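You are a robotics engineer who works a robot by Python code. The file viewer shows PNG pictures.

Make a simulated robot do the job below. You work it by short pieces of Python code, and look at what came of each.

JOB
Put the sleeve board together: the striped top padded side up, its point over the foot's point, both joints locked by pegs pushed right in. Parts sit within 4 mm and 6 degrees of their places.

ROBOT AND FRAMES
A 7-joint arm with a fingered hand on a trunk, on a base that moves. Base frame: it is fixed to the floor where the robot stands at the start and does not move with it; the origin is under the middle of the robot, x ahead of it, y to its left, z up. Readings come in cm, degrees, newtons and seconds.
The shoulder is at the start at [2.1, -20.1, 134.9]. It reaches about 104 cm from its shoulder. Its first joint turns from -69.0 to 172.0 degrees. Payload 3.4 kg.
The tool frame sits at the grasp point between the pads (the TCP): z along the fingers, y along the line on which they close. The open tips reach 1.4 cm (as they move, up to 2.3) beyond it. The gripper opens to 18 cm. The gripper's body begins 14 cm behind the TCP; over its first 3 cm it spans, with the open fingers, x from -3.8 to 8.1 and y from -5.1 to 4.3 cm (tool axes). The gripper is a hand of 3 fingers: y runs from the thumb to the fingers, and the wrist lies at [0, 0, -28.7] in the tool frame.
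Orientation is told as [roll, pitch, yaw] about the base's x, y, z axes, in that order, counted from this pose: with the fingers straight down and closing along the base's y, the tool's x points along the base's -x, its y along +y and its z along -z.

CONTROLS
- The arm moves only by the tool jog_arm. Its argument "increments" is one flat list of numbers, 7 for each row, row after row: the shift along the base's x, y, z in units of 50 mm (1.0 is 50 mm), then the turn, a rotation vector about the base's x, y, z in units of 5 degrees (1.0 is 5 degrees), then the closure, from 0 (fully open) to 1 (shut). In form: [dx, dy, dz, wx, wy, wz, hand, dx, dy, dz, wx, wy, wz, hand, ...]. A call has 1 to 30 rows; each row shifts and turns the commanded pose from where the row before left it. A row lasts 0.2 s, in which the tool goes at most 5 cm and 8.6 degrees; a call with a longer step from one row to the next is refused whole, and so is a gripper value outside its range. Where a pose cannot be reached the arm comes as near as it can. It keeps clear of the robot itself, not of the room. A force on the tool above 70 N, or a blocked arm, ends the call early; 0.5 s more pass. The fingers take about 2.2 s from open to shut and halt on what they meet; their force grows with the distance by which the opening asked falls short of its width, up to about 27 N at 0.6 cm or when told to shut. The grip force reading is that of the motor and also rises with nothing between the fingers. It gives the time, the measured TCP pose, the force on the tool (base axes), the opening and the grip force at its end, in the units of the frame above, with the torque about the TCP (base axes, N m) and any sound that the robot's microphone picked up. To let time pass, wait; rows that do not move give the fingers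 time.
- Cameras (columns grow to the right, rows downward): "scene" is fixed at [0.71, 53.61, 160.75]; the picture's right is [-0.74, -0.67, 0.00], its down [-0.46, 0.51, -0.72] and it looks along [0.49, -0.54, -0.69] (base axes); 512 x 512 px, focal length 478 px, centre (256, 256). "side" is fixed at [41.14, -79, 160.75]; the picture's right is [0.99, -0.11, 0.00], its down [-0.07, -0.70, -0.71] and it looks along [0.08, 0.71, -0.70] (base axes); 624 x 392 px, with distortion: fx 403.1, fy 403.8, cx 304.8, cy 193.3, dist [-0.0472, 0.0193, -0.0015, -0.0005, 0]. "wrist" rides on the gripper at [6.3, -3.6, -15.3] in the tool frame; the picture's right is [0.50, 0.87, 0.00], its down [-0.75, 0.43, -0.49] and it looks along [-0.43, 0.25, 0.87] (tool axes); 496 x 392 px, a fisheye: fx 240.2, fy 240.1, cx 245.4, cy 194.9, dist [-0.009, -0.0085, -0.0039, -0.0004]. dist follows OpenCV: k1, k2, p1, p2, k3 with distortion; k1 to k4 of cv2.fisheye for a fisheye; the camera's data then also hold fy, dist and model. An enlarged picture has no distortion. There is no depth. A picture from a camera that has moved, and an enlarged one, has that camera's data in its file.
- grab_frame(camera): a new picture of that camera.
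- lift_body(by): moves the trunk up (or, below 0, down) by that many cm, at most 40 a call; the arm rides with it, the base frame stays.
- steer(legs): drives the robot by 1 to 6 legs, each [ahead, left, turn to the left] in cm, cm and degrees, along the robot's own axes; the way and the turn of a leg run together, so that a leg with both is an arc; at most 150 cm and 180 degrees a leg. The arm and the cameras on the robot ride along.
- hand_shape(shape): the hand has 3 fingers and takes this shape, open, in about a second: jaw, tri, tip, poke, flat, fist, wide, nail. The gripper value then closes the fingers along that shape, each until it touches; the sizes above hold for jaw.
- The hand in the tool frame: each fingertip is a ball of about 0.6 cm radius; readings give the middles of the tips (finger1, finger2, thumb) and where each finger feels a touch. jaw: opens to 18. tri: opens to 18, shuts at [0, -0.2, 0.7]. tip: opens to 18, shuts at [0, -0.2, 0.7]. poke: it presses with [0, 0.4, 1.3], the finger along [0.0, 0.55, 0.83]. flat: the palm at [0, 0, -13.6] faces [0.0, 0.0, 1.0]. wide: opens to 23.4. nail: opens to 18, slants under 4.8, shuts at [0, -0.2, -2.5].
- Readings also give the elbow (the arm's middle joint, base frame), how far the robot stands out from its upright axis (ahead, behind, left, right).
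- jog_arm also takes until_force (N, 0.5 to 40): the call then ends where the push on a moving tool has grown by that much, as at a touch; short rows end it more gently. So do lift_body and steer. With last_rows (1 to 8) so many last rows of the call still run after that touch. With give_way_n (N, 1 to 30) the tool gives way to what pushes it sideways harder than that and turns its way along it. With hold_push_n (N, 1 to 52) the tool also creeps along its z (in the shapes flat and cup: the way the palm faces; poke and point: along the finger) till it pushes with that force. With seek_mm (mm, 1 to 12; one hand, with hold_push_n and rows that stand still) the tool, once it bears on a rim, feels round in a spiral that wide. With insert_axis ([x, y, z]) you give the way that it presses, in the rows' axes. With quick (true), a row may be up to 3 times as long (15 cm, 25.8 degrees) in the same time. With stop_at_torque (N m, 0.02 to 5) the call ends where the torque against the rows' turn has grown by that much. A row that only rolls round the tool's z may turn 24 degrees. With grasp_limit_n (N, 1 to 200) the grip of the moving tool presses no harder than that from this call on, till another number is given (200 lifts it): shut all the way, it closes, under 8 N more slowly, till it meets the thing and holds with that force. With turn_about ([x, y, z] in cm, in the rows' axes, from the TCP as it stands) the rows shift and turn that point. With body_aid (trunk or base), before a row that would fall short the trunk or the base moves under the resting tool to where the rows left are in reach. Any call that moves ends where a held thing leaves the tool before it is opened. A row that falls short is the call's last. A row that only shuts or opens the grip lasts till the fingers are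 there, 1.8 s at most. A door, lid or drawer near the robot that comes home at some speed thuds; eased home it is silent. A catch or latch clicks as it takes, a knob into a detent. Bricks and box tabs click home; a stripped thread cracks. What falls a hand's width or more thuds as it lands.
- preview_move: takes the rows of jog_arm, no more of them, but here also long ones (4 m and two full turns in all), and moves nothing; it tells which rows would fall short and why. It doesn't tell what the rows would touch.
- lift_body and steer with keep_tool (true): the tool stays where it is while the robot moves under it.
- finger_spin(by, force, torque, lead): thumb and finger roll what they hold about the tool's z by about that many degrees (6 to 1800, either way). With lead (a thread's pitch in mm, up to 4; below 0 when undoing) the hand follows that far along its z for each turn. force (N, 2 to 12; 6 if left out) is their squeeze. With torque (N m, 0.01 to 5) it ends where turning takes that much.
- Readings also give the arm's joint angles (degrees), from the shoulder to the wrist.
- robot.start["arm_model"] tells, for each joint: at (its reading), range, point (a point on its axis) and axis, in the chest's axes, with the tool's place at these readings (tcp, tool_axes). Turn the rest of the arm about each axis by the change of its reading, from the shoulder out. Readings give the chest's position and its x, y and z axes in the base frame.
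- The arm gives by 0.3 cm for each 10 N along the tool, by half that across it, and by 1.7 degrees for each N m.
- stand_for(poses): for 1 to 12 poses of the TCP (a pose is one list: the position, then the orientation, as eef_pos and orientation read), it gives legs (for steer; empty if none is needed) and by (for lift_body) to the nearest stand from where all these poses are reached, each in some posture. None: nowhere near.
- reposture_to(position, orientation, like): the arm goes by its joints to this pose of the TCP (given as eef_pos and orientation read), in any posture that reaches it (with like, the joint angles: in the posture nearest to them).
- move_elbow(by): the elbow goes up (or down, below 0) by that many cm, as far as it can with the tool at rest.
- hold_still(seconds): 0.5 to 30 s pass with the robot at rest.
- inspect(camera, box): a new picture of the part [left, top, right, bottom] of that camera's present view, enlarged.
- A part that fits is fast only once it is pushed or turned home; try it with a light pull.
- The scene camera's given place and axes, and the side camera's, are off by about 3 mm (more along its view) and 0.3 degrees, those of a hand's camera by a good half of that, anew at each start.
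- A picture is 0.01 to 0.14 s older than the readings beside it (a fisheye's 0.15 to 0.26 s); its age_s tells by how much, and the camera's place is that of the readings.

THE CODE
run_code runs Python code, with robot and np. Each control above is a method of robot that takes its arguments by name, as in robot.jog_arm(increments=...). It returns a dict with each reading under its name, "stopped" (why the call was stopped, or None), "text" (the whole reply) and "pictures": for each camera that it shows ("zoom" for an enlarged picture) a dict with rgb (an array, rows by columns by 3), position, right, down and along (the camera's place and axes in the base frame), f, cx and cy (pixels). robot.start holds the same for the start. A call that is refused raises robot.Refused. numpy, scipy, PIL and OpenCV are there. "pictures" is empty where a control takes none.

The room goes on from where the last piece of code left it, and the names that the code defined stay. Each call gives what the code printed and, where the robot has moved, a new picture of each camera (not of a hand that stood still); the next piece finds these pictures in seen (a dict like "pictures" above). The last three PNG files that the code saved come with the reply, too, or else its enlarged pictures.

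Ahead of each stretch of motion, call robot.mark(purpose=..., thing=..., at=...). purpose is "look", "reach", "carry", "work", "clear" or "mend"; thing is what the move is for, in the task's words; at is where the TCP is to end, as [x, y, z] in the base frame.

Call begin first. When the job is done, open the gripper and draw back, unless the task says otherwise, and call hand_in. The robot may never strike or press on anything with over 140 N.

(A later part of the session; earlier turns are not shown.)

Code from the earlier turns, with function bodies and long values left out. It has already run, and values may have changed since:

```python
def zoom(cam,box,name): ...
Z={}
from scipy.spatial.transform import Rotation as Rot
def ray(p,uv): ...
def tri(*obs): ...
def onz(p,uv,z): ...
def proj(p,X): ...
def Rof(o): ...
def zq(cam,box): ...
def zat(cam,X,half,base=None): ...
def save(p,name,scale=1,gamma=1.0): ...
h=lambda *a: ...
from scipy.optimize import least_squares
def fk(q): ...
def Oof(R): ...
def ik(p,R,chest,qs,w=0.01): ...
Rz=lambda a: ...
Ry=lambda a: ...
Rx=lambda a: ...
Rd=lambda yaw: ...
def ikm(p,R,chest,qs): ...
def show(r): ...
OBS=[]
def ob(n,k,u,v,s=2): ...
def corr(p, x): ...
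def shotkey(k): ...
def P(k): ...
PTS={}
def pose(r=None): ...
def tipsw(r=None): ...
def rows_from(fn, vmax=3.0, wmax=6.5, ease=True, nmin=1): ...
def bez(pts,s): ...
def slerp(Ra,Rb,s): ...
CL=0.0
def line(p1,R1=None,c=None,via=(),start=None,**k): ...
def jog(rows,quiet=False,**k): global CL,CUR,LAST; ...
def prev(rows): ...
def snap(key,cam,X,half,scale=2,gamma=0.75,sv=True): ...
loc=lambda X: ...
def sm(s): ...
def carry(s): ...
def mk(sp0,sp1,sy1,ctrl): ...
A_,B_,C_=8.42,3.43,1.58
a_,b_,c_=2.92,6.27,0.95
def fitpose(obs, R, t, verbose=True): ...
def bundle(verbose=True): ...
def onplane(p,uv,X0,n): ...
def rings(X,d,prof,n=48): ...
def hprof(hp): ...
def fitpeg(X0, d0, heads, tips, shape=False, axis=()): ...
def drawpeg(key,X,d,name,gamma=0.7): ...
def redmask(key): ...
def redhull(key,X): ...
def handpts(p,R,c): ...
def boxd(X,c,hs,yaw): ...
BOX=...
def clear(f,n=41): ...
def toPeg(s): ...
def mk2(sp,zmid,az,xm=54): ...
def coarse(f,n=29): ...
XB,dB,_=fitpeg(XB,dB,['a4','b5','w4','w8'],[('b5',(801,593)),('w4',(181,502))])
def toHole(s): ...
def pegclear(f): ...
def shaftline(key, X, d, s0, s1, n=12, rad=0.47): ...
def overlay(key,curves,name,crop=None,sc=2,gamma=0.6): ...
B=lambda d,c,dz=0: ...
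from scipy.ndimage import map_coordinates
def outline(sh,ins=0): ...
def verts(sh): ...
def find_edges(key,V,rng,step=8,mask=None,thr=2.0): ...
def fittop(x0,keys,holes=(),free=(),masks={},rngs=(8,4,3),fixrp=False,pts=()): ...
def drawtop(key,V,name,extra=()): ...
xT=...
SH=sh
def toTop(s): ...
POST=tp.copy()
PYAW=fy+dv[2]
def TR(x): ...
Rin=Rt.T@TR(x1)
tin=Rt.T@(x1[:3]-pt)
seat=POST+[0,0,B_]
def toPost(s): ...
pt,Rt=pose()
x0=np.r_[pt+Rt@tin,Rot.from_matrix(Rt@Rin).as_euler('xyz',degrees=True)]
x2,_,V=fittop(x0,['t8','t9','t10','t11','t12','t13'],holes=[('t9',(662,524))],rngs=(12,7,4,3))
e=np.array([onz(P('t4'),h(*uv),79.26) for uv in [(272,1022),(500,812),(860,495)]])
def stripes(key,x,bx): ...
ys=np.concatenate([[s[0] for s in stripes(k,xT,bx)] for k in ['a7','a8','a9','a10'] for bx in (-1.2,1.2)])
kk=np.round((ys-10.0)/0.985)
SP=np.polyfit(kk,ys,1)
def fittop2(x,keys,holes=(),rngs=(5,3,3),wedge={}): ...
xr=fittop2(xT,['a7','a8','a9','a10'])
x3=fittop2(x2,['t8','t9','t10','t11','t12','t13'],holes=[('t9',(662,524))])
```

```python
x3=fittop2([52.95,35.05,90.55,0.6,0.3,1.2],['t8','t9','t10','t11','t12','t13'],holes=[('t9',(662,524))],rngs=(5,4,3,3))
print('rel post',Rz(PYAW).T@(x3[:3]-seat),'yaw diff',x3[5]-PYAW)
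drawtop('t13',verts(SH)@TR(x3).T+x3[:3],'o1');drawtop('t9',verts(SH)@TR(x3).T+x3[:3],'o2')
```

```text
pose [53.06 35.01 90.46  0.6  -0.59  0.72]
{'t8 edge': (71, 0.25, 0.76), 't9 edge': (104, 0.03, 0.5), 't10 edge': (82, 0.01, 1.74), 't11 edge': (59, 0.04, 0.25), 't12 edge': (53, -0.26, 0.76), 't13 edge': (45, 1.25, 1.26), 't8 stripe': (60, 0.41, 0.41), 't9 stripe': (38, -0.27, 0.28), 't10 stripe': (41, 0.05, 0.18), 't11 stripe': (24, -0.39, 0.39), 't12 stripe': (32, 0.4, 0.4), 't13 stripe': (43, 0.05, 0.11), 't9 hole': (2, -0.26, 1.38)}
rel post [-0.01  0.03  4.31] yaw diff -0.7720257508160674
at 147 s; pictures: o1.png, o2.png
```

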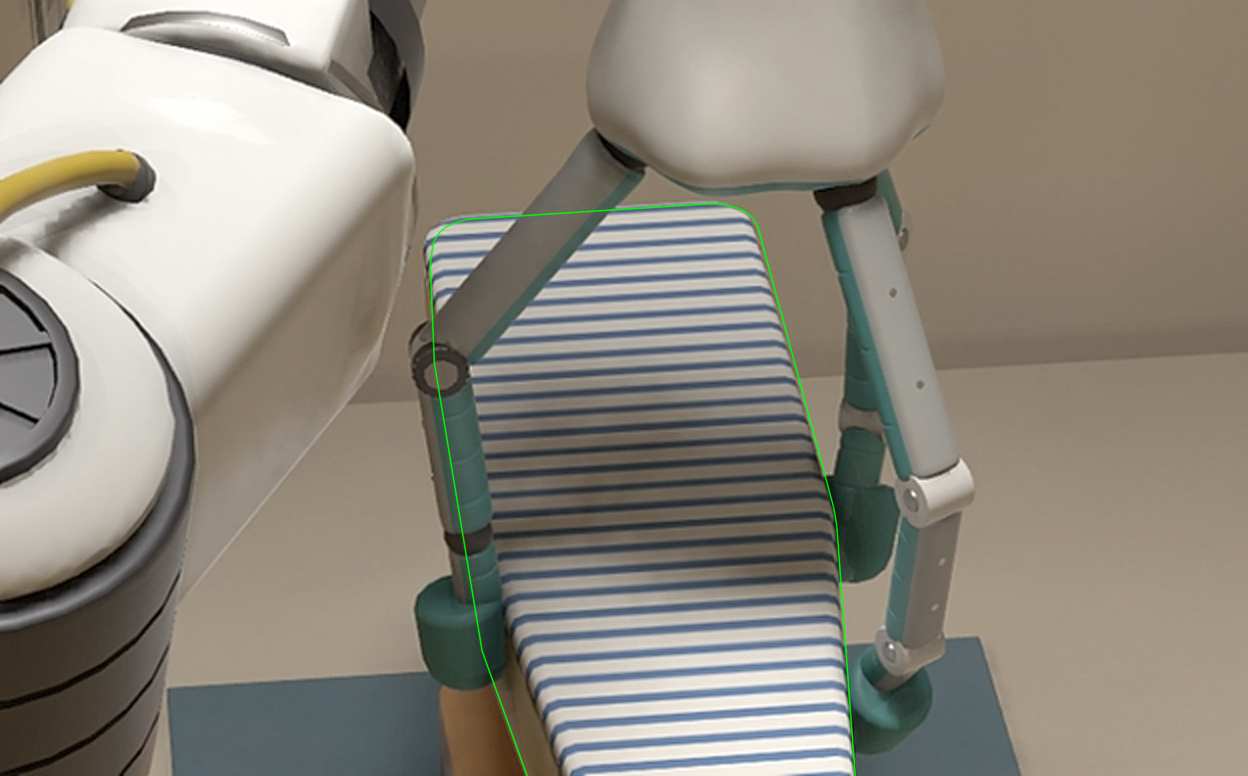

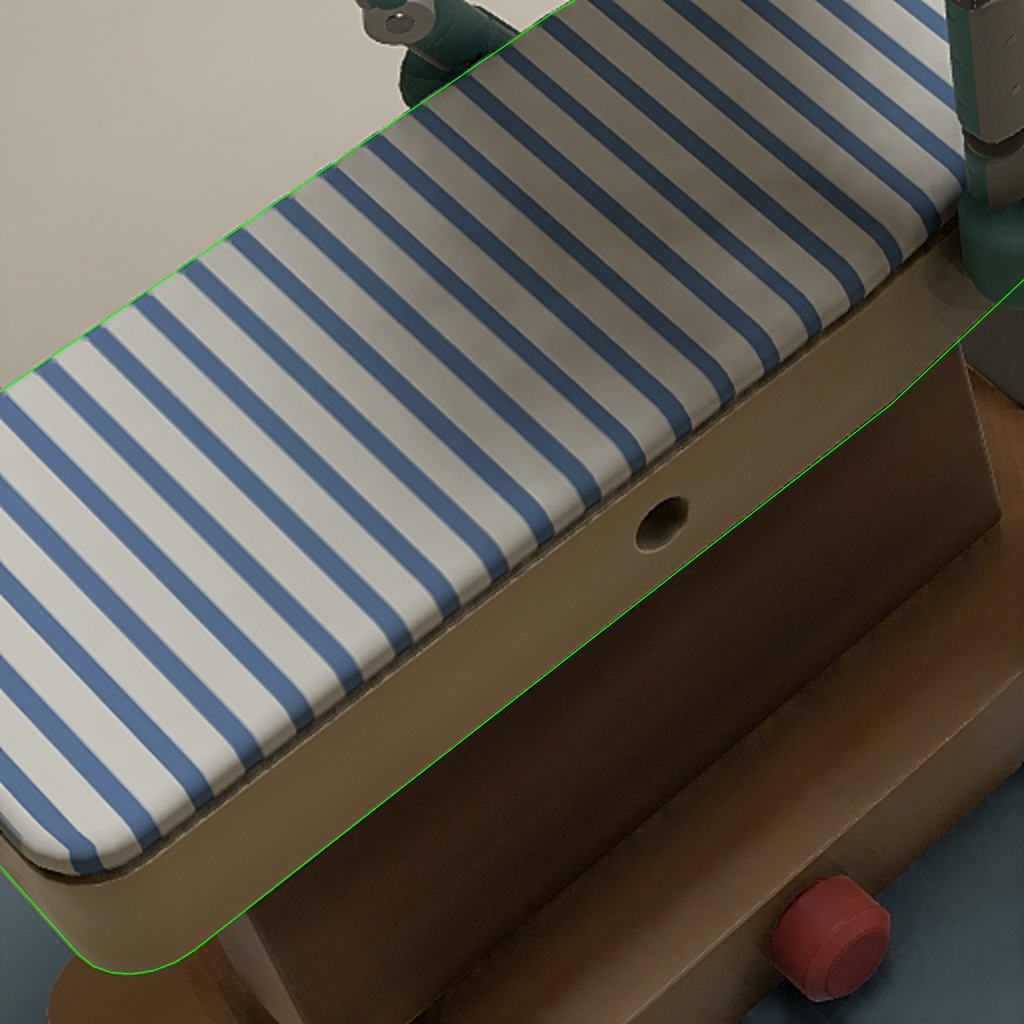

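```python
def onecam(x,keys,holes=()):
    x00=np.array(x,float);x=x00.copy();Pk={k:P(k) for k in keys};V0=verts(SH);zz=SH['tw']+SH['tp']
    for rng in (7,4,3):
        V=V0@TR(x).T+x[:3];Rb=TR(x);xx=x.copy()
        side=lambda c,X:-26<(Rb.T@(X-xx[:3]))[1]<10.5
        E={k:find_edges(k,V,rng,mask=side,step=5) for k in keys};E={k:[np.array(c) for c in list(zip(*e))[1:]] for k,e in E.items() if e}
        S={}
        for k in keys:
            s=[(bx,np.polyval(SP,np.round((y-SP[1])/SP[0])),*uv) for bx in (-1.4,1.4) for y,uv in stripes(k,x,bx)]
            if s: S[k]=np.array(s)
        def f(x):
            R=TR(x);V=V0@R.T+x[:3];out=[]
            for k,(i,j,a,c,n) in E.items(): out.append(((proj(Pk[k],V[i]*(1-a[:,None])+V[j]*a[:,None])-c)*n).sum(1))
            for k,s in S.items():
                M=np.c_[s[:,:2],np.full(len(s),zz)];a=proj(Pk[k],M@R.T+x[:3]);b=proj(Pk[k],(M+[1,0,0])@R.T+x[:3]);t=(b-a)/np.linalg.norm(b-a,axis=1)[:,None];w=s[:,2:]-a
                out.append(t[:,0]*w[:,1]-t[:,1]*w[:,0])
            for k,uv in holes: out.append(2*(proj(Pk[k],R@[-SH['W'],0,1.56]+x[:3])[0]-np.array(uv)/2))
            return np.r_[np.concatenate(out),(x-x00)*[2,2,2,1,1,1]]
        s=least_squares(f,x,loss='cauchy',f_scale=1.0);x=s.x
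    print(keys,x,np.median(np.abs(s.fun)).round(2));return x
VP=[[0,9,4.04],[0,0,4.04],[0,-10,4.04],[0,-24,4.04]]
OBS[:]=[o for o in OBS if not o[0].startswith('kv')]
for tag,x,ka,kb,hl in [('rest',xr,['a7','a8'],['a9','a10'],[('a9',(793,560))]),('hov',x3,['t8','t12','t13'],['t9','t10','t11'],[('t9',(662,524))])]:
    xa=onecam(x,ka);xb=onecam(x,kb,hl)
    for i,m in enumerate(VP):
        ua=proj(P(ka[0]),TR(xa)@m+xa[:3])[0];ub=proj(P(kb[0]),TR(xb)@m+xb[:3])[0]
        print(tag,i,*tri((P(ka[0]),ua),(P(kb[0]),ub)))
        for rep in range(3):
            OBS.append((f'kv{tag}{i}',ka[0],tuple(ua)));OBS.append((f'kv{tag}{i}',kb[0],tuple(ub)))
print('post pts')
for a,b in [((526,99),(793,85)),((848,8),(796,289)),((907,250),(798,494))]: print(*tri((P('t4'),h(*a)),(P('p18'),h(*b))))
```

```text
['a7', 'a8'] [66.41 -8.92 76.86 -0.08 -0.22  0.52] 0.16
['a9', 'a10'] [66.38 -8.87 76.87 -0.12  0.13  0.52] 0.23
rest 0 [66.33  0.11 80.86] [0.01 0.01]
rest 1 [66.41 -8.89 80.87] [0.01 0.01]
rest 2 [ 66.5  -18.9   80.89] [0.01 0.01]
rest 3 [ 66.63 -32.9   80.92] [0.01 0.01]
['t8', 't12', 't13'] [52.91 35.   90.45  0.62 -0.11  1.06] 0.28
['t9', 't10', 't11'] [53.03 35.04 90.52  0.61 -0.47  1.01] 0.14
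hov 0 [52.79 43.98 94.62] [0.06 0.06]
hov 1 [52.96 34.98 94.52] [0.06 0.06]
hov 2 [53.14 24.98 94.41] [0.06 0.06]
hov 3 [53.39 10.98 94.26] [0.05 0.05]
post pts
[52.15 32.03 88.98] [0.07 0.07]
[51.66 26.49 86.22] [0.06 0.06]
[51.66 26.56 79.29] [0.01 0.01]
at 147 s; pictures: none, as the robot has not moved
```

```python
t_=onplane(P('p18'),h(829.5,83.5),np.array([0,32.05,0]),np.array([0,1.,0]));b_2=onplane(P('p18'),h(857.5,284.5),np.array([0,26.55,0]),np.array([0,1.,0]))
print(t_,b_2,'post centre x by side',t_[0]-2.92*np.sin(np.radians(1.6)),b_2[0]-8.42*np.sin(np.radians(1.6)))
px=(t_[0]-2.92*np.sin(np.radians(1.6))+b_2[0]-8.42*np.sin(np.radians(1.6)))/2
cur=np.array([52.93,35.0,90.48]);Rc=Rot.from_euler('xyz',[0.7,-0.3,1.03],degrees=True).as_matrix()
pt,Rt=pose();Rin=Rt.T@Rc;tin=Rt.T@(cur-pt)
Rg=Rz(1.6)@Rin.T;goal=np.array([px,34.98,86.14])
p1=goal+[0,0,2.85+0.45]-Rg@tin;print(p1-pt)
robot.mark(purpose='work',thing='striped top: seat it on the post',at=[float(v) for v in goal-Rg@tin])
rows=np.vstack([line(p1,Rg,vmax=0.3,wmax=0.3,ease=False),[[0,0,-0.2/5,0,0,0,1]]*7,[[0,0,0,0,0,0,1]]*3])
r=jog(rows,until_force=3.5);print(r['stopped'])
snap('t14','scene',[51.5,36,88],55,gamma=0.65)
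```

```text
[53.08 32.05 88.9 ] [53.26 26.55 86.17] post centre x by side 53.00304306033817 53.02935358430097
[ 0.18  0.03 -0.95]
clock: 149.8
eef_pos: [55.7, 26.72, 90.54]
orientation: [0.4, 0.3, -90.4]
ft_force: [-0.1, -1.9, -4.6]
mean force: [-0.15, -1.14, -4.67]
torque: [-0.06, -0.14, 0.01]
finger_gap: 9.69
finger_force: 22.2
shape: wide
fingertips: [[3.99, 2.59, 0.8], [-2.71, 2.13, 0.63], [0.05, -7.27, 0.61]]
touch: [[4.12, 2.34, 0.77], [-2.68, 1.96, 0.56], [-0.01, -6.88, 0.57]]
joint angles: [74.2, 23.4, -75.5, 99.2, 74.2, -99.1, 72.8]
elbow: [35.03, -3.6, 114.3]
joints allow a turn about the tool's z of: [100.0, -240.0]
None
at 150 s; pictures: scene, wrist, side, t14.png
```

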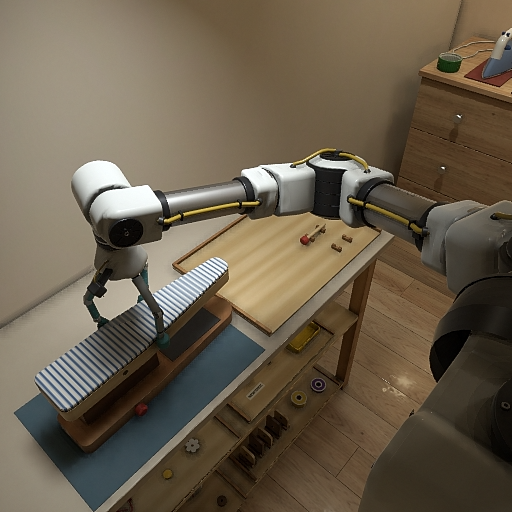

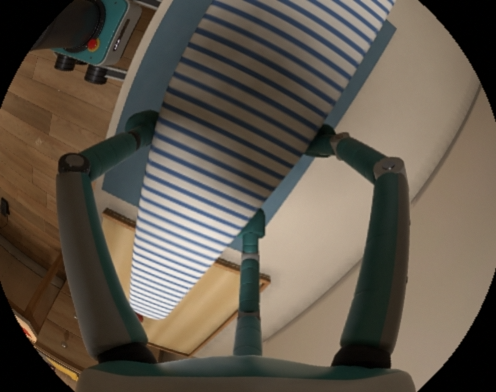

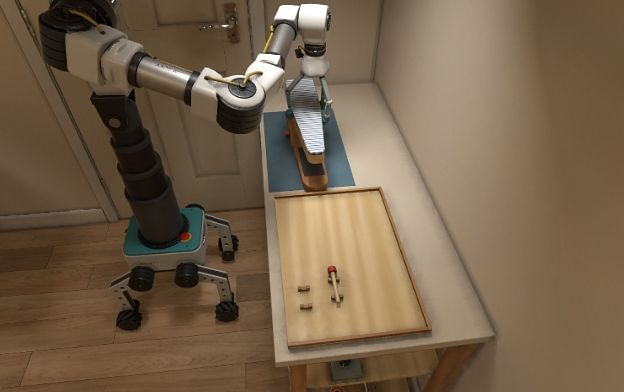

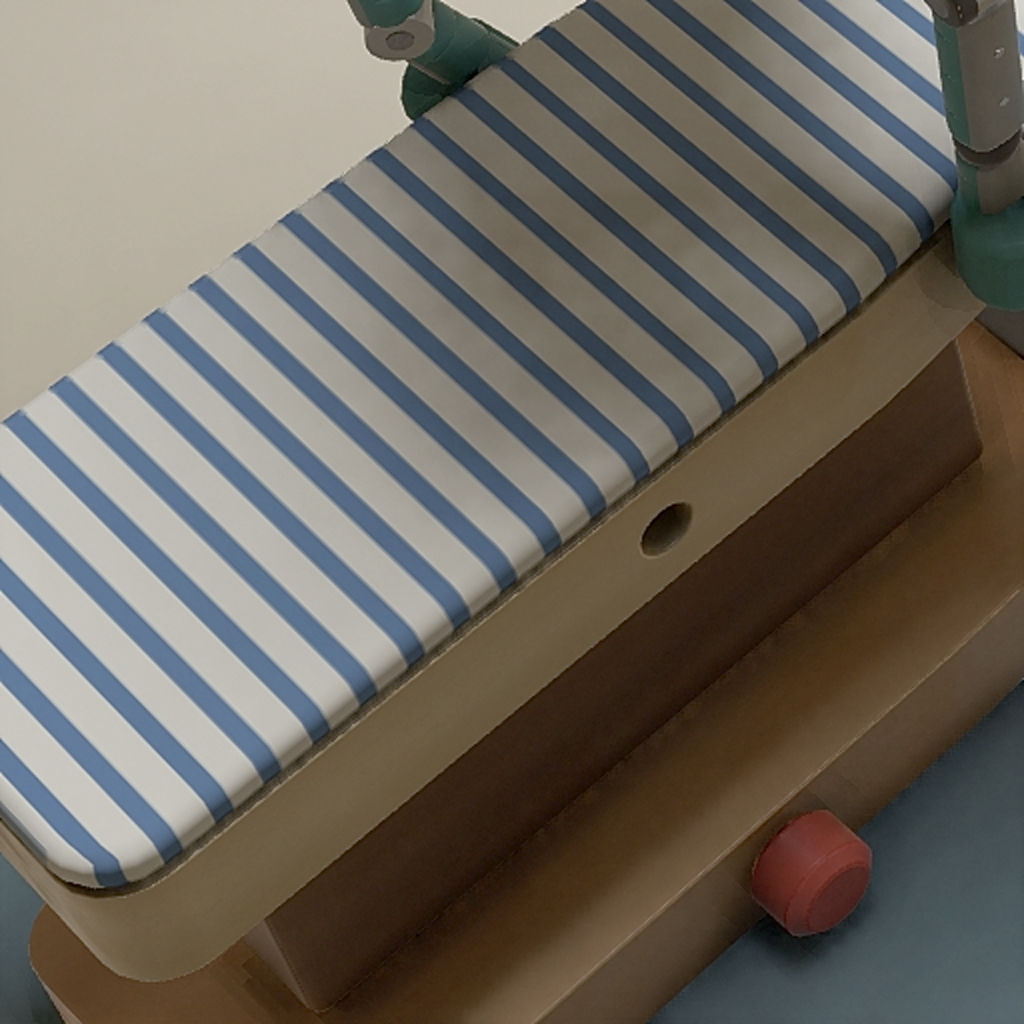

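```python
rows=[[0,-0.03/5,-0.3/5,0,0,0,1]]*2+[[0,0,-0.3/5,0,0,0,1]]*4+[[0,0,-0.15/5,0,0,0,1]]*7
r=jog(rows,until_force=11);print(r['stopped'])
snap('t15','scene',[51.5,36,87],55,gamma=0.65);snap('t16','side',[53,24,88],62);snap('t17','scene',[52.5,16,88],60,sv=False);snap('t18','side',[53,41,89],52,sv=False)
xa=onecam([53.0,34.98,86.14,0,0,1.6],['t16','t18']);xb=onecam([53.07,34.98,86.14,0,0,1.6],['t15','t17'])
```

```text
clock: 152.9
eef_pos: [55.65, 26.6, 88.63]
orientation: [0.2, 0.6, -90.5]
ft_force: [-1.0, -0.6, -1.9]
torque: [-0.03, 0.01, 0.02]
finger_gap: 9.74
finger_force: 22.2
shape: wide
fingertips: [[3.96, 2.59, 0.7], [-2.74, 2.13, 0.5], [0.05, -7.27, 0.61]]
touch: [[4.0, 2.23, 0.65], [-2.66, 1.82, 0.49], [-0.05, -6.88, 0.59]]
joint angles: [72.6, 23.4, -76.0, 98.2, 72.9, -97.7, 71.9]
elbow: [34.34, -3.7, 113.2]
joints allow a turn about the tool's z of: [110.0, -240.0]
stopped in row 13: the force on the tool changed by as much as was asked; the commanded pose now lies on the row's line, as far along as the tool got
stopped in row 13: the force on the tool changed by as much as was asked; the commanded pose now lies on the row's line, as far along as the tool got
['t16', 't18'] [53.09 34.93 86.15 -0.05 -0.17  1.4 ] 0.14
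['t15', 't17'] [53.11 35.   86.26  0.01 -0.37  1.46] 0.24
at 153 s; pictures: scene, wrist, side, t15.png, t16.png
```

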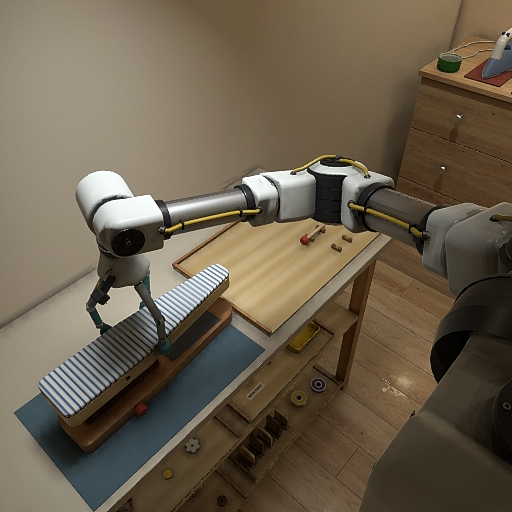

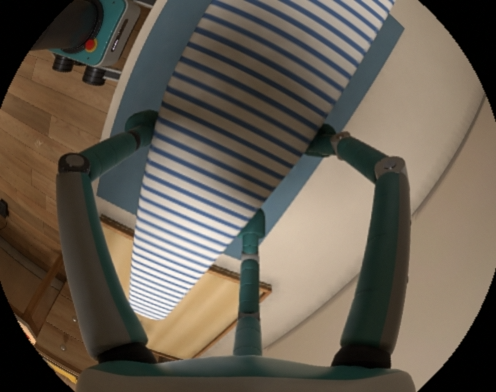

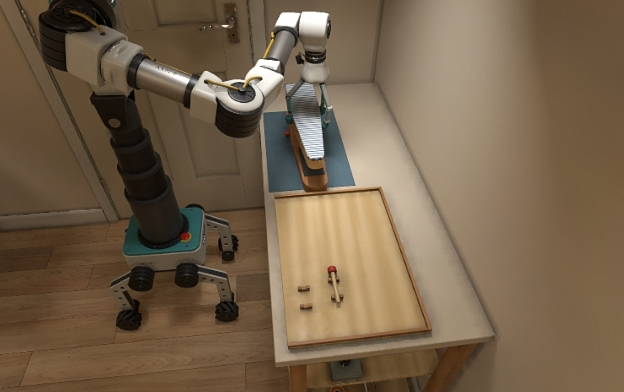

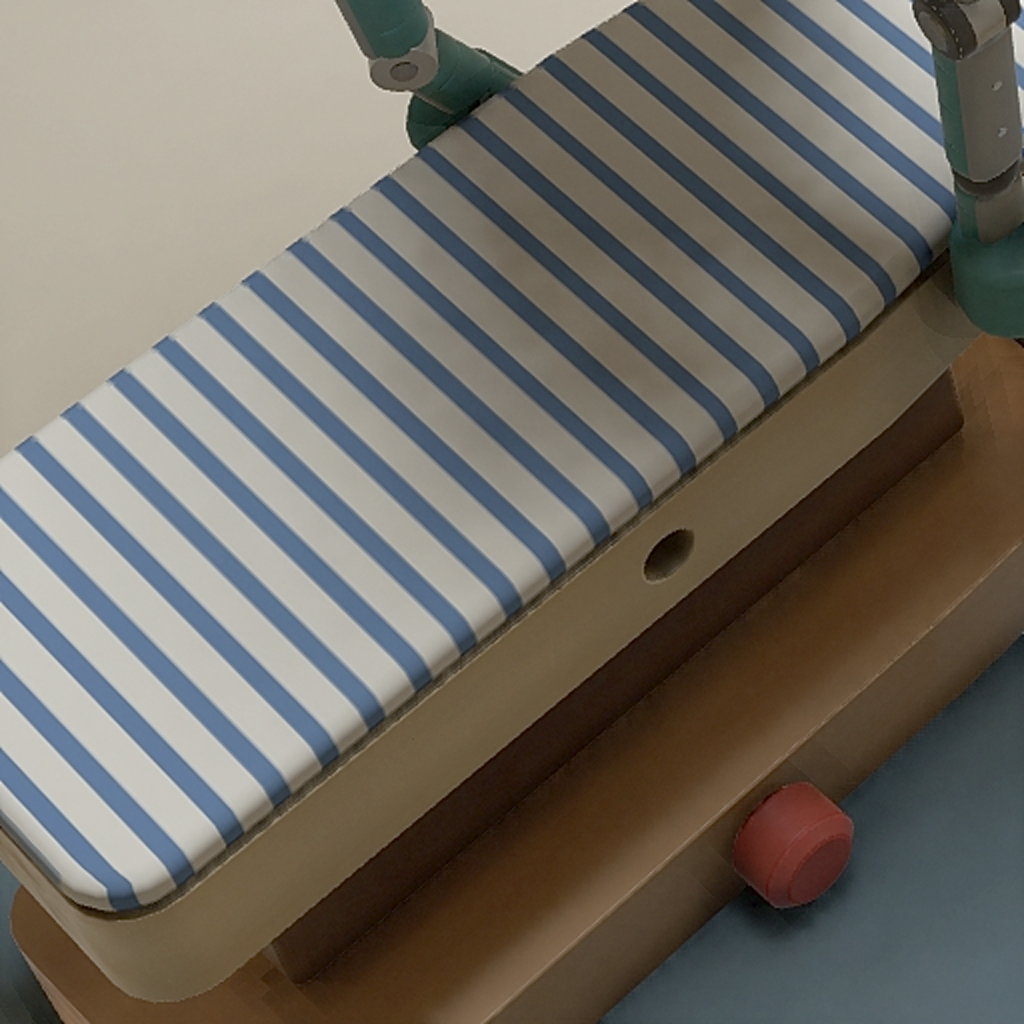

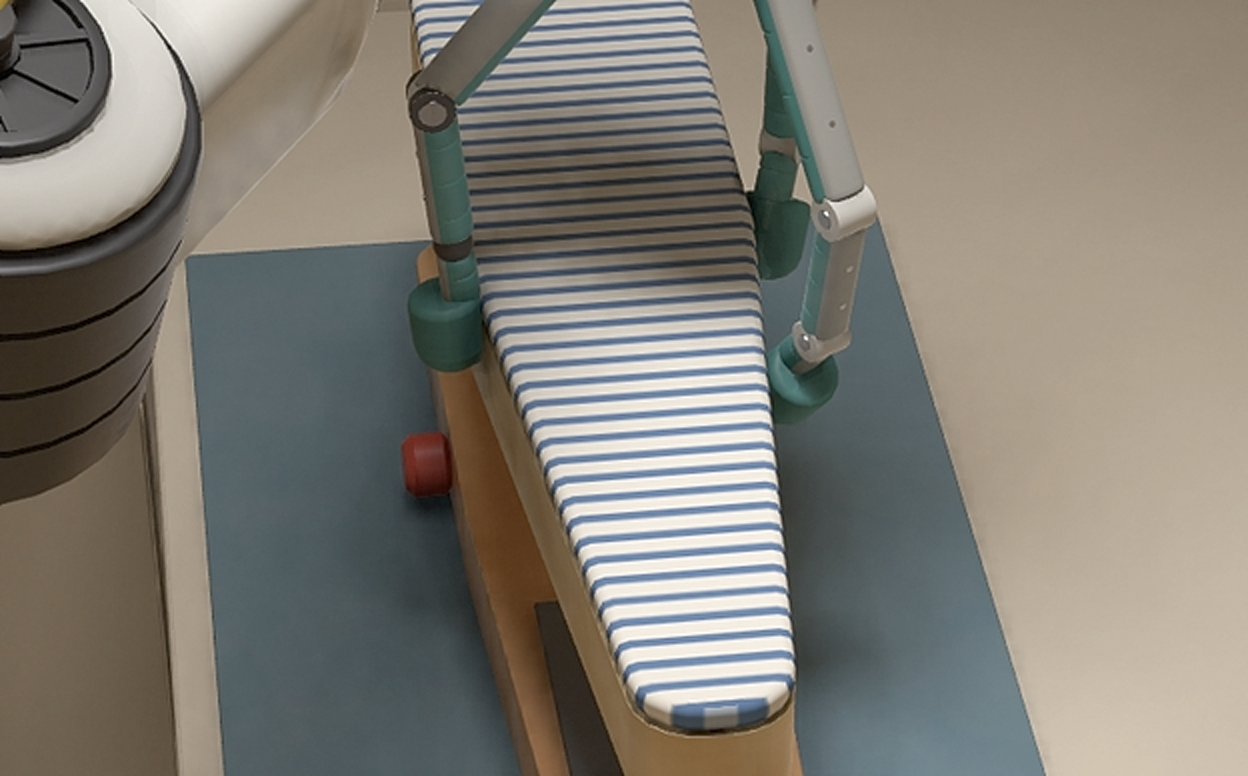

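```python
BOX['top']=([53.35,25.9,88.2],[4.8,20.6,2.05],1.5);BOX['post']=(POST,[C_,A_,B_],1.5);BOX['ten']=(POST,[c_,a_,b_],1.5)
p0,Ra=pose();hcB=XB+0.79*dB;gB=hcB+[0,0,0.62];Rb=Rd(-179.3);pe=gB+[0,0,3.6]
def toB(s):
    return bez([p0,p0+[0,0,9],p0+[0,-8,10],[54.5,-8,97],pe+[0,0,9],pe],s),slerp(Ra,Rb,sm((s-0.2)/0.7)),0.22+0.58*sm((s-0.3)/0.55)
print(gB,clear(toB),clear(lambda s:toB(0.15+0.85*s)))
ra=rows_from(lambda s:toB(0.1*s),vmax=1.0,ease=False);rb=rows_from(lambda s:toB(0.1+0.9*s),vmax=3.5,wmax=7);print(len(ra),len(rb))
rows=np.vstack([[0,0,0,0,0,0,0.22],ra,rb,[[0,0,0,0,0,0,0.8]]*2])
pv=prev(np.vstack([coarse(toB,28),[0,0,-0.72,0,0,0,0.8]]))
if 'every row is in reach' in pv['text'] and len(rows)<=36:
    robot.mark(purpose='clear',thing='striped top',at=[float(v) for v in toB(0.1)[0]])
    r=jog(rows[:1+len(ra)]);print(r['stopped'])
    robot.mark(purpose='reach',thing='second peg',at=[float(v) for v in gB])
    r=jog(rows[1+len(ra):]);print(r['stopped'],tipsw())
    snap('u1','wrist',hcB+[0,-3,0],62)
    snap('u2','scene',[50.5,35,85],48,gamma=0.6);snap('u3','side',[52,33,87],52)
    print(proj(P('u1'),[hcB,XB+9.77*dB]+[PTS[n] for n in ['cBh+','cBh-','cBt+','cBt-']])*2)
```

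```text
[ 54.1  -23.21  78.94] {'post': (np.float64(5.4), np.float64(0.0)), 'ten': (np.float64(5.7), np.float64(0.0)), 'foot': (np.float64(8.3), np.float64(0.0)), 'top': (np.float64(1.1), np.float64(0.0)), 'table': (np.float64(4.9), np.float64(1.0))} {'post': (np.float64(8.5), np.float64(0.0)), 'ten': (np.float64(7.0), np.float64(0.0)), 'foot': (np.float64(13.3), np.float64(0.0)), 'top': (np.float64(2.7), np.float64(0.0)), 'table': (np.float64(4.9), np.float64(1.0))}
4 19
every row is in reach
fingertips at the last pose, as now bent (base frame): [[58.1, -25.6, 78.1], [51.4, -25.2, 78.4], [54.0, -15.9, 78.2]]
clock: 156.4
eef_pos: [55.62, 25.88, 92.28]
orientation: [0.3, 0.6, -90.5]
ft_force: [0.1, 0.3, -0.4]
torque: [0.0, 0.0, -0.02]
finger_gap: 18.12
finger_force: 0.0
shape: wide
fingertips: [[8.5, 4.98, 0.71], [-8.43, 4.92, 0.82], [0.03, -9.79, 0.67]]
joint angles: [74.8, 24.4, -73.6, 100.1, 75.6, -100.8, 72.4]
elbow: [35.02, -4.18, 114.76]
joints allow a turn about the tool's z of: [100.0, -240.0]
None
clock: 160.8
eef_pos: [54.12, -23.16, 82.39]
orientation: [0.3, -0.1, -179.3]
ft_force: [-0.6, -0.1, 0.5]
mean force: [-0.14, -0.47, -0.31]
torque: [-0.01, -0.01, 0.01]
finger_gap: 4.77
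finger_force: 0.1
shape: wide
fingertips: [[2.58, 1.48, 0.77], [-2.53, 1.53, 0.73], [-0.02, -2.91, 0.74]]
joint angles: [63.6, 64.7, -70.4, 85.3, 78.3, -83.1, 108.5]
elbow: [17.42, -24.73, 116.62]
joints allow a turn about the tool's z of: [60.0, -280.0]
None [[ 56.72 -24.61  81.62]
 [ 51.61 -24.72  81.67]
 [ 54.06 -20.25  81.63]]
[[254.95 384.2 ]
 [850.53 705.99]
 [473.57 398.71]
 [384.93 530.04]
 [790.45 579.  ]
 [694.19 696.4 ]]
at 161 s; pictures: scene, wrist, side, u1.png, u2.png, u3.png
```

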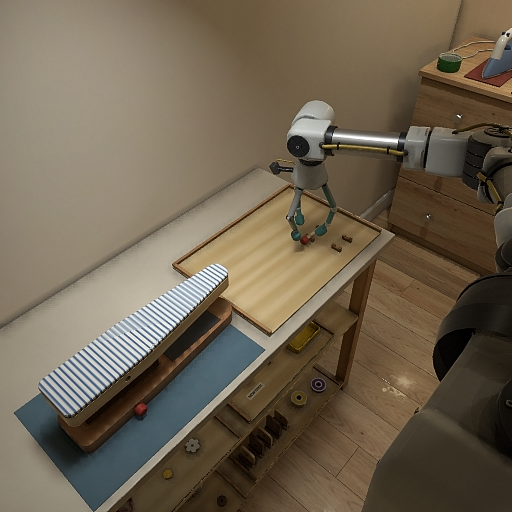

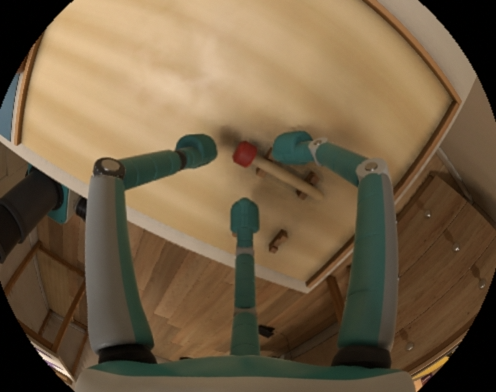

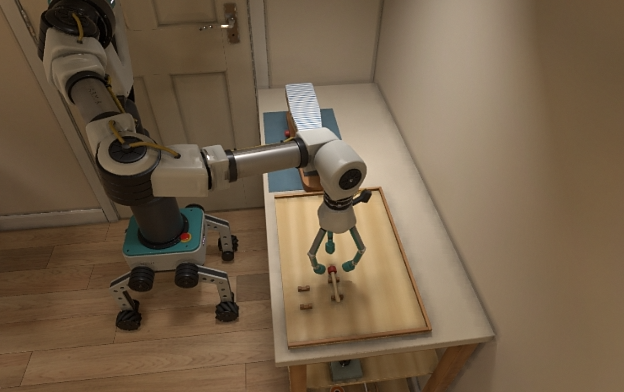

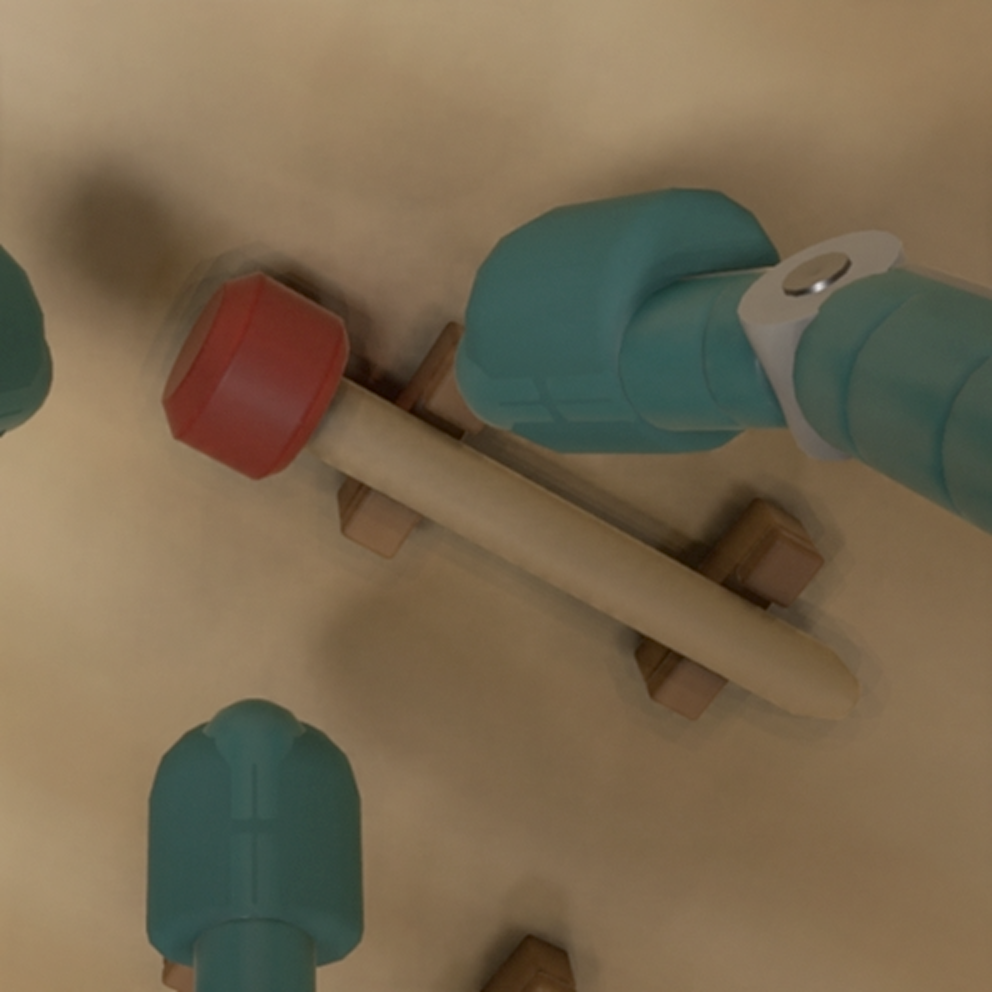

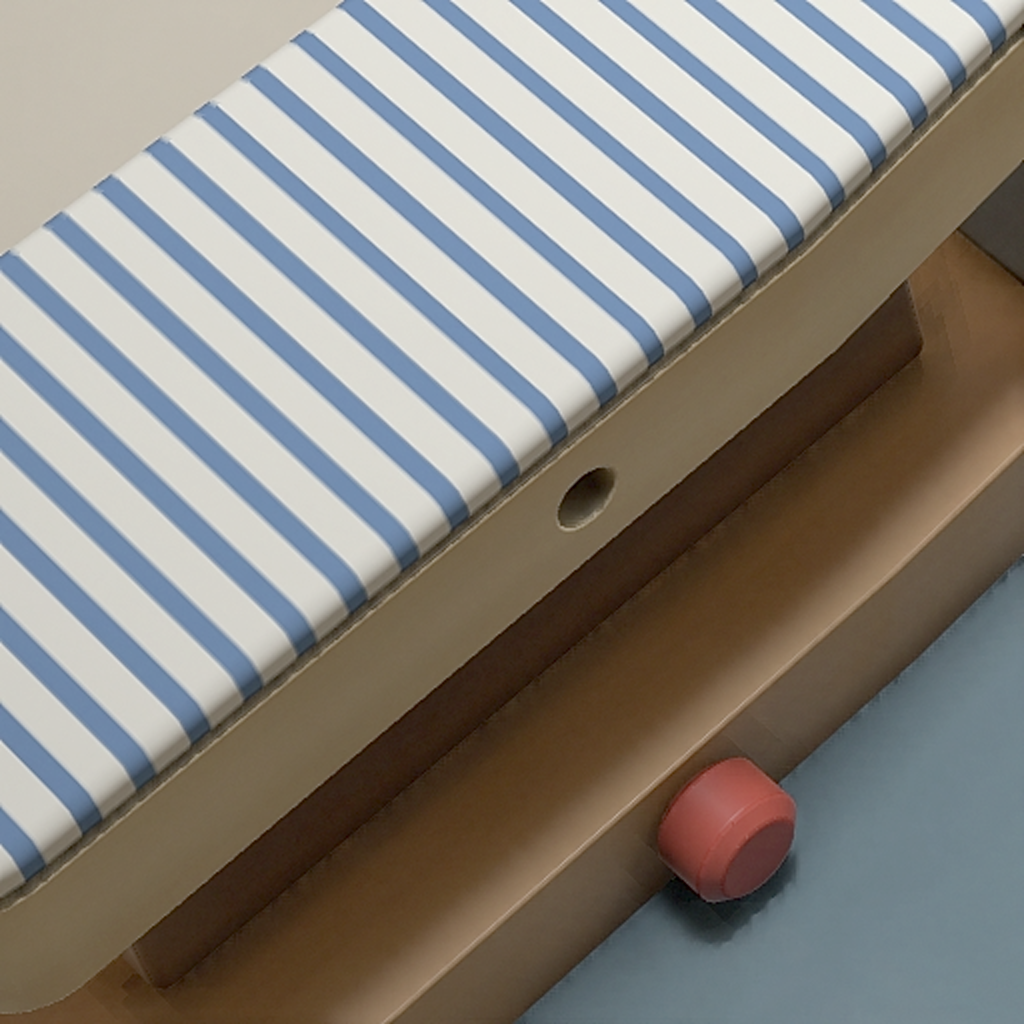

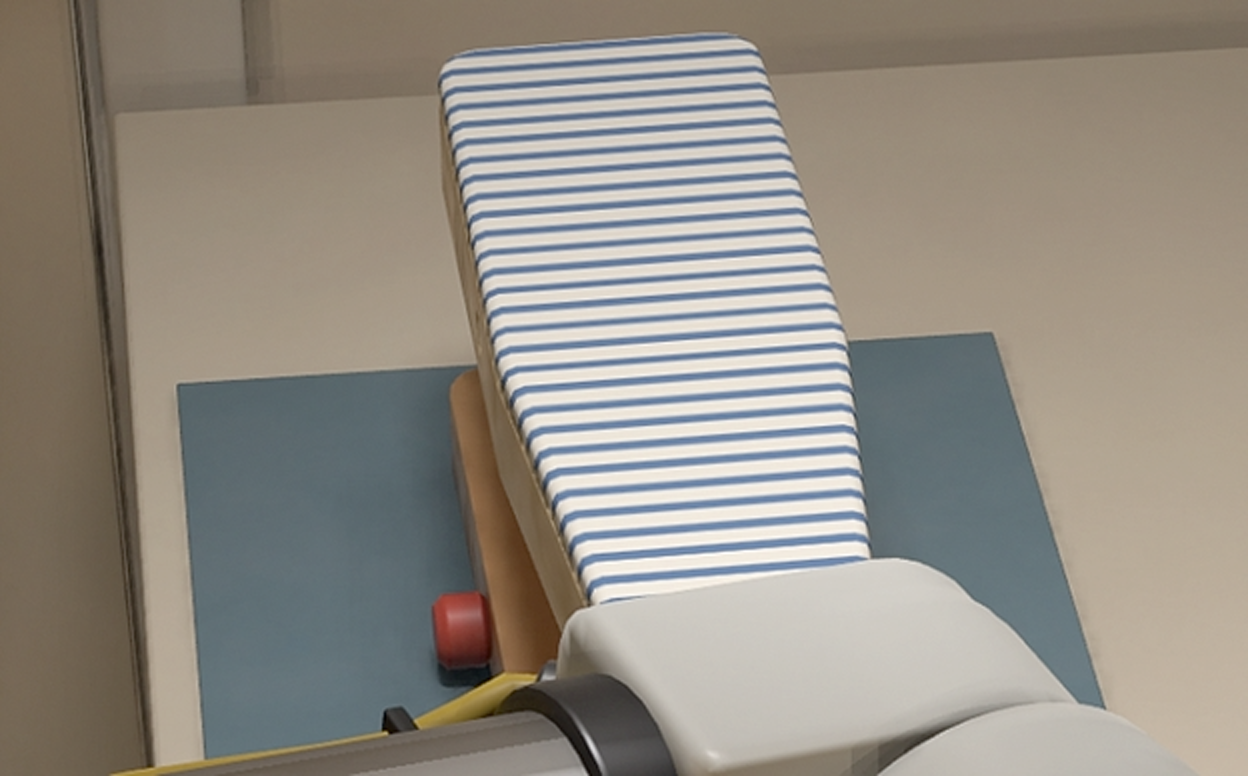

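```python
gB=hcB+[0.04,0.03,0.64]
r=jog(np.vstack([line(gB,Rb,via=[[gB[0],gB[1],81]],vmax=0.5),[[0,0,0,0,0,0,CL]]*1]),until_force=2.5);print(r['stopped'],gB,tipsw())
e=gB-pose()[0];print('error',e)
if not r['stopped'] and 'touch' not in r['text'] and np.linalg.norm(e)<0.35:
    r=jog([np.r_[0.7*e/5,0,0,0,0.8]]+[[0,0,0,0,0,0,1.0]]*5,grasp_limit_n=10);print(tipsw())
    snap('u4','wrist',hcB+[0,-3,0],70)
snap('u5','scene',[52.5,16,88],60,sv=False)
xa=onecam([53.05,34.95,86.15,0,0,1.4],['u3']);xb=onecam([53.1,35,86.2,0,0,1.45],['u2','u5'],[('u2',(587,498))])
```

```text
clock: 163.0
eef_pos: [53.98, -23.1, 79.04]
orientation: [0.3, -0.1, -179.3]
ft_force: [-0.5, 0.2, 0.1]
torque: [0.0, 0.02, 0.01]
finger_gap: 4.77
finger_force: 0.0
shape: wide
fingertips: [[2.58, 1.48, 0.77], [-2.53, 1.53, 0.73], [-0.02, -2.91, 0.74]]
joint angles: [60.9, 63.2, -70.9, 82.9, 77.0, -79.7, 107.9]
elbow: [17.72, -24.23, 115.21]
joints allow a turn about the tool's z of: [60.0, -280.0]
None [ 54.14 -23.18  78.96] [[ 56.58 -24.55  78.27]
 [ 51.47 -24.66  78.32]
 [ 53.92 -20.19  78.28]]
error [ 0.16 -0.08 -0.08]
clock: 165.3
eef_pos: [54.21, -23.24, 78.92]
orientation: [0.3, 0.0, -179.2]
ft_force: [1.3, 0.4, 0.5]
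mean force: [0.61, -0.12, 0.29]
torque: [0.01, -0.02, -0.02]
finger_gap: 1.99
finger_force: 9.9
shape: wide
fingertips: [[1.13, 0.65, 0.59], [-0.99, 0.87, 0.61], [-0.04, -1.51, 0.6]]
touch: [[0.82, 0.41, 0.56], [-0.89, 0.63, 0.6], [0.02, -1.05, 0.72]]
joint angles: [60.9, 63.0, -70.9, 82.4, 77.0, -79.6, 107.5]
elbow: [17.73, -24.09, 115.06]
joints allow a turn about the tool's z of: [60.0, -280.0]
[[ 55.35 -23.88  78.33]
 [ 53.23 -24.13  78.31]
 [ 54.15 -21.73  78.31]]
['u3'] [53.07 35.2  86.01  0.01 -0.09  1.96] 0.12
['u2', 'u5'] [53.08 35.03 86.28  0.04 -0.23  1.92] 0.2
at 165 s; pictures: scene, wrist, side, u4.png
```

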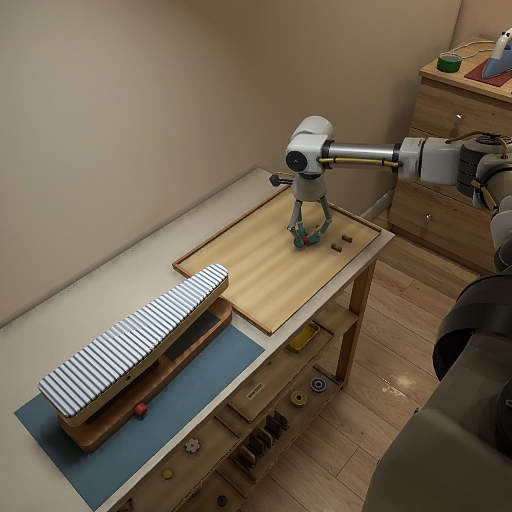

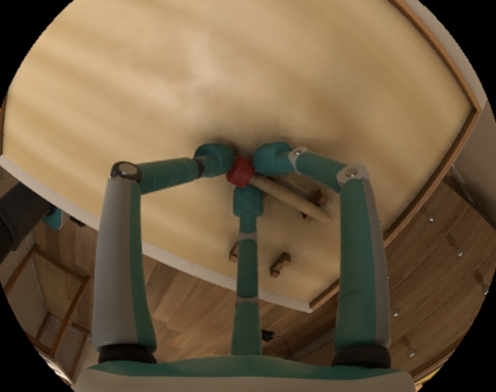

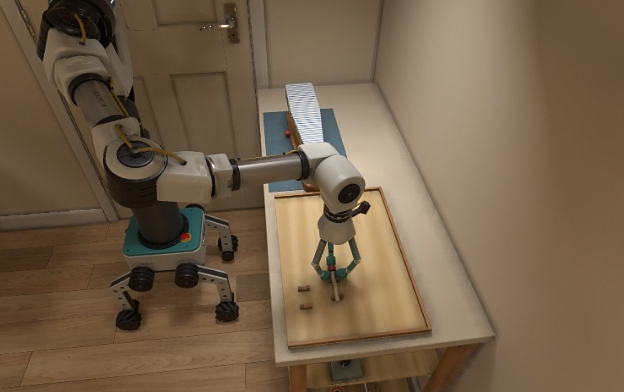

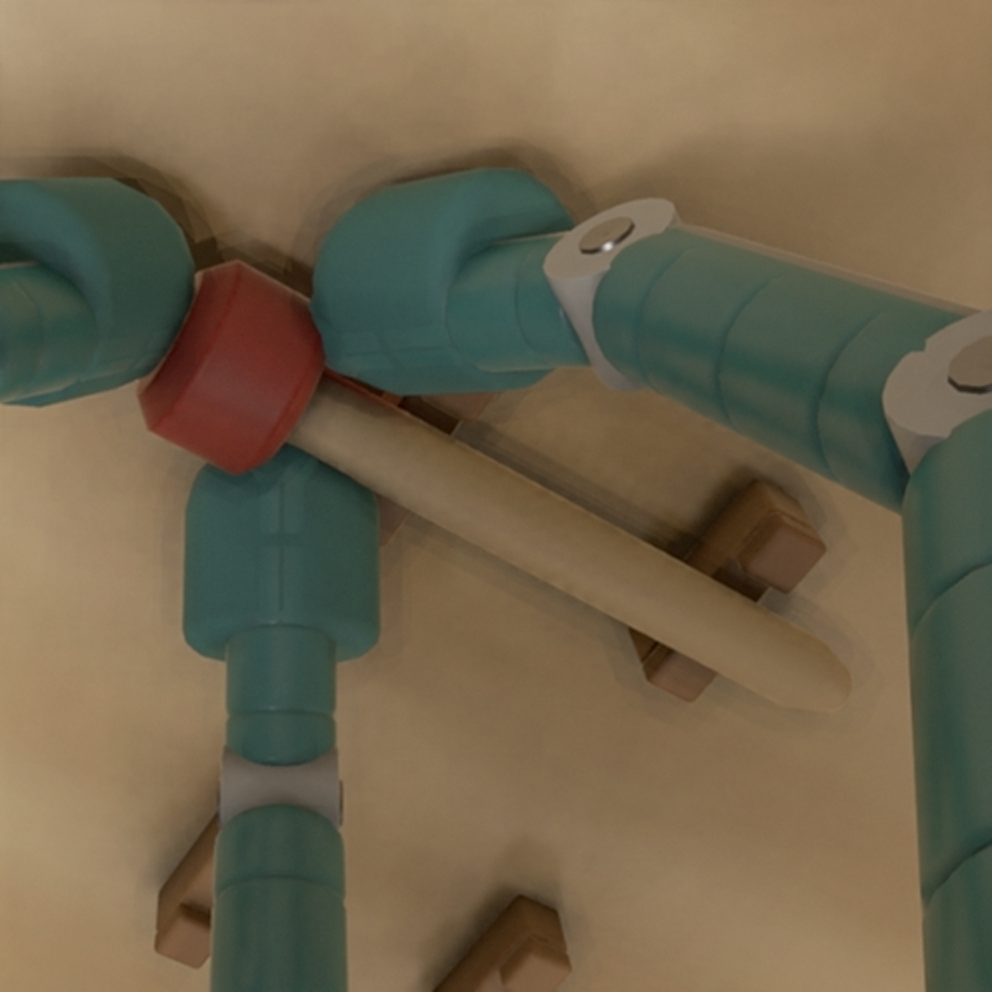

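```python
TY=1.93;vx=Rz(TY)[:,0];vy=Rz(TY)[:,1]
TH=onplane(P('u2'),h(587,498),np.array([53.06,35.02,86.2])-4.79*vx,vx);print('top hole',TH,proj(P('u3'),TH)*2)
p0,Ra=pose();Rb=Rd(TY-90);pe=TH-2.0*vx-Rb@[0,8.7,0.5];print(pe)
def toHole2(s):
    return bez([p0,p0+[0,0,9],p0+[-8,6,12],[36,10,89],pe+[-2.5,-6,1],pe+[-1.5,0,0],pe],s),slerp(Ra,Rb,sm((s-0.15)/0.7)),1.0
print(pegclear(toHole2))
ra=rows_from(lambda s:toHole2(0.04*s),vmax=0.8,ease=False)
rb=rows_from(lambda s:toHole2(0.04+0.89*s),vmax=3.6,wmax=7)
rc=rows_from(lambda s:toHole2(0.93+0.07*s),vmax=0.4,ease=False)
rows=np.vstack([ra,rb,rc,[[0,0,0,0,0,0,1]]*3]);print(len(ra),len(rb),len(rc))
pv=prev(np.vstack([coarse(toHole2,28),np.r_[vx*1.7,0,0,0,1]]))
if 'every row is in reach' in pv['text']:
    robot.mark(purpose='carry',thing='second peg to the top\'s cross hole',at=[float(v) for v in pe])
    r=jog(rows[:30]);print(r['stopped'])
    snap('u6','wrist',TH-4*vx,85,gamma=0.6)
    snap('u7','side',TH-4*vx,52,gamma=0.6)
    snap('u8','scene',TH-4.5*vx,46,gamma=0.6)
```

```text
top hole [48.27 34.88 87.72] [[480.13 331.12]]
[37.58 34.52 88.22]
{'post': (4.6, 1.0), 'ten': (5.0, 1.0), 'foot': (8.0, 1.0), 'top': (1.2, 1.0), 'table': (1.5, 0.0)}
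3 20 2
every row is in reach
fingertips at the last pose, as now bent (base frame): [[46.7, 36.0, 87.6], [47.0, 33.9, 87.6], [44.6, 34.8, 87.6]]
clock: 171.0
eef_pos: [37.6, 34.75, 88.25]
orientation: [-0.2, 0.2, -88.1]
ft_force: [0.3, 0.4, -1.3]
mean force: [0.33, 0.12, 0.32]
torque: [0.01, 0.02, 0.0]
finger_gap: 2.08
finger_force: 10.3
shape: wide
fingertips: [[1.16, 0.55, 0.64], [-1.26, 0.64, 0.63], [-0.03, -1.65, 0.75]]
touch: [[0.8, 0.18, 0.59], [-0.97, 0.36, 0.66], [-0.02, -1.25, 0.58]]
joint angles: [70.8, 20.3, -83.2, 124.5, 73.2, -100.3, 99.5]
elbow: [34.94, -1.47, 111.48]
joints allow a turn about the tool's z of: [70.0, -270.0]
None
at 171 s; pictures: scene, wrist, side, u6.png, u7.png, u8.png
```

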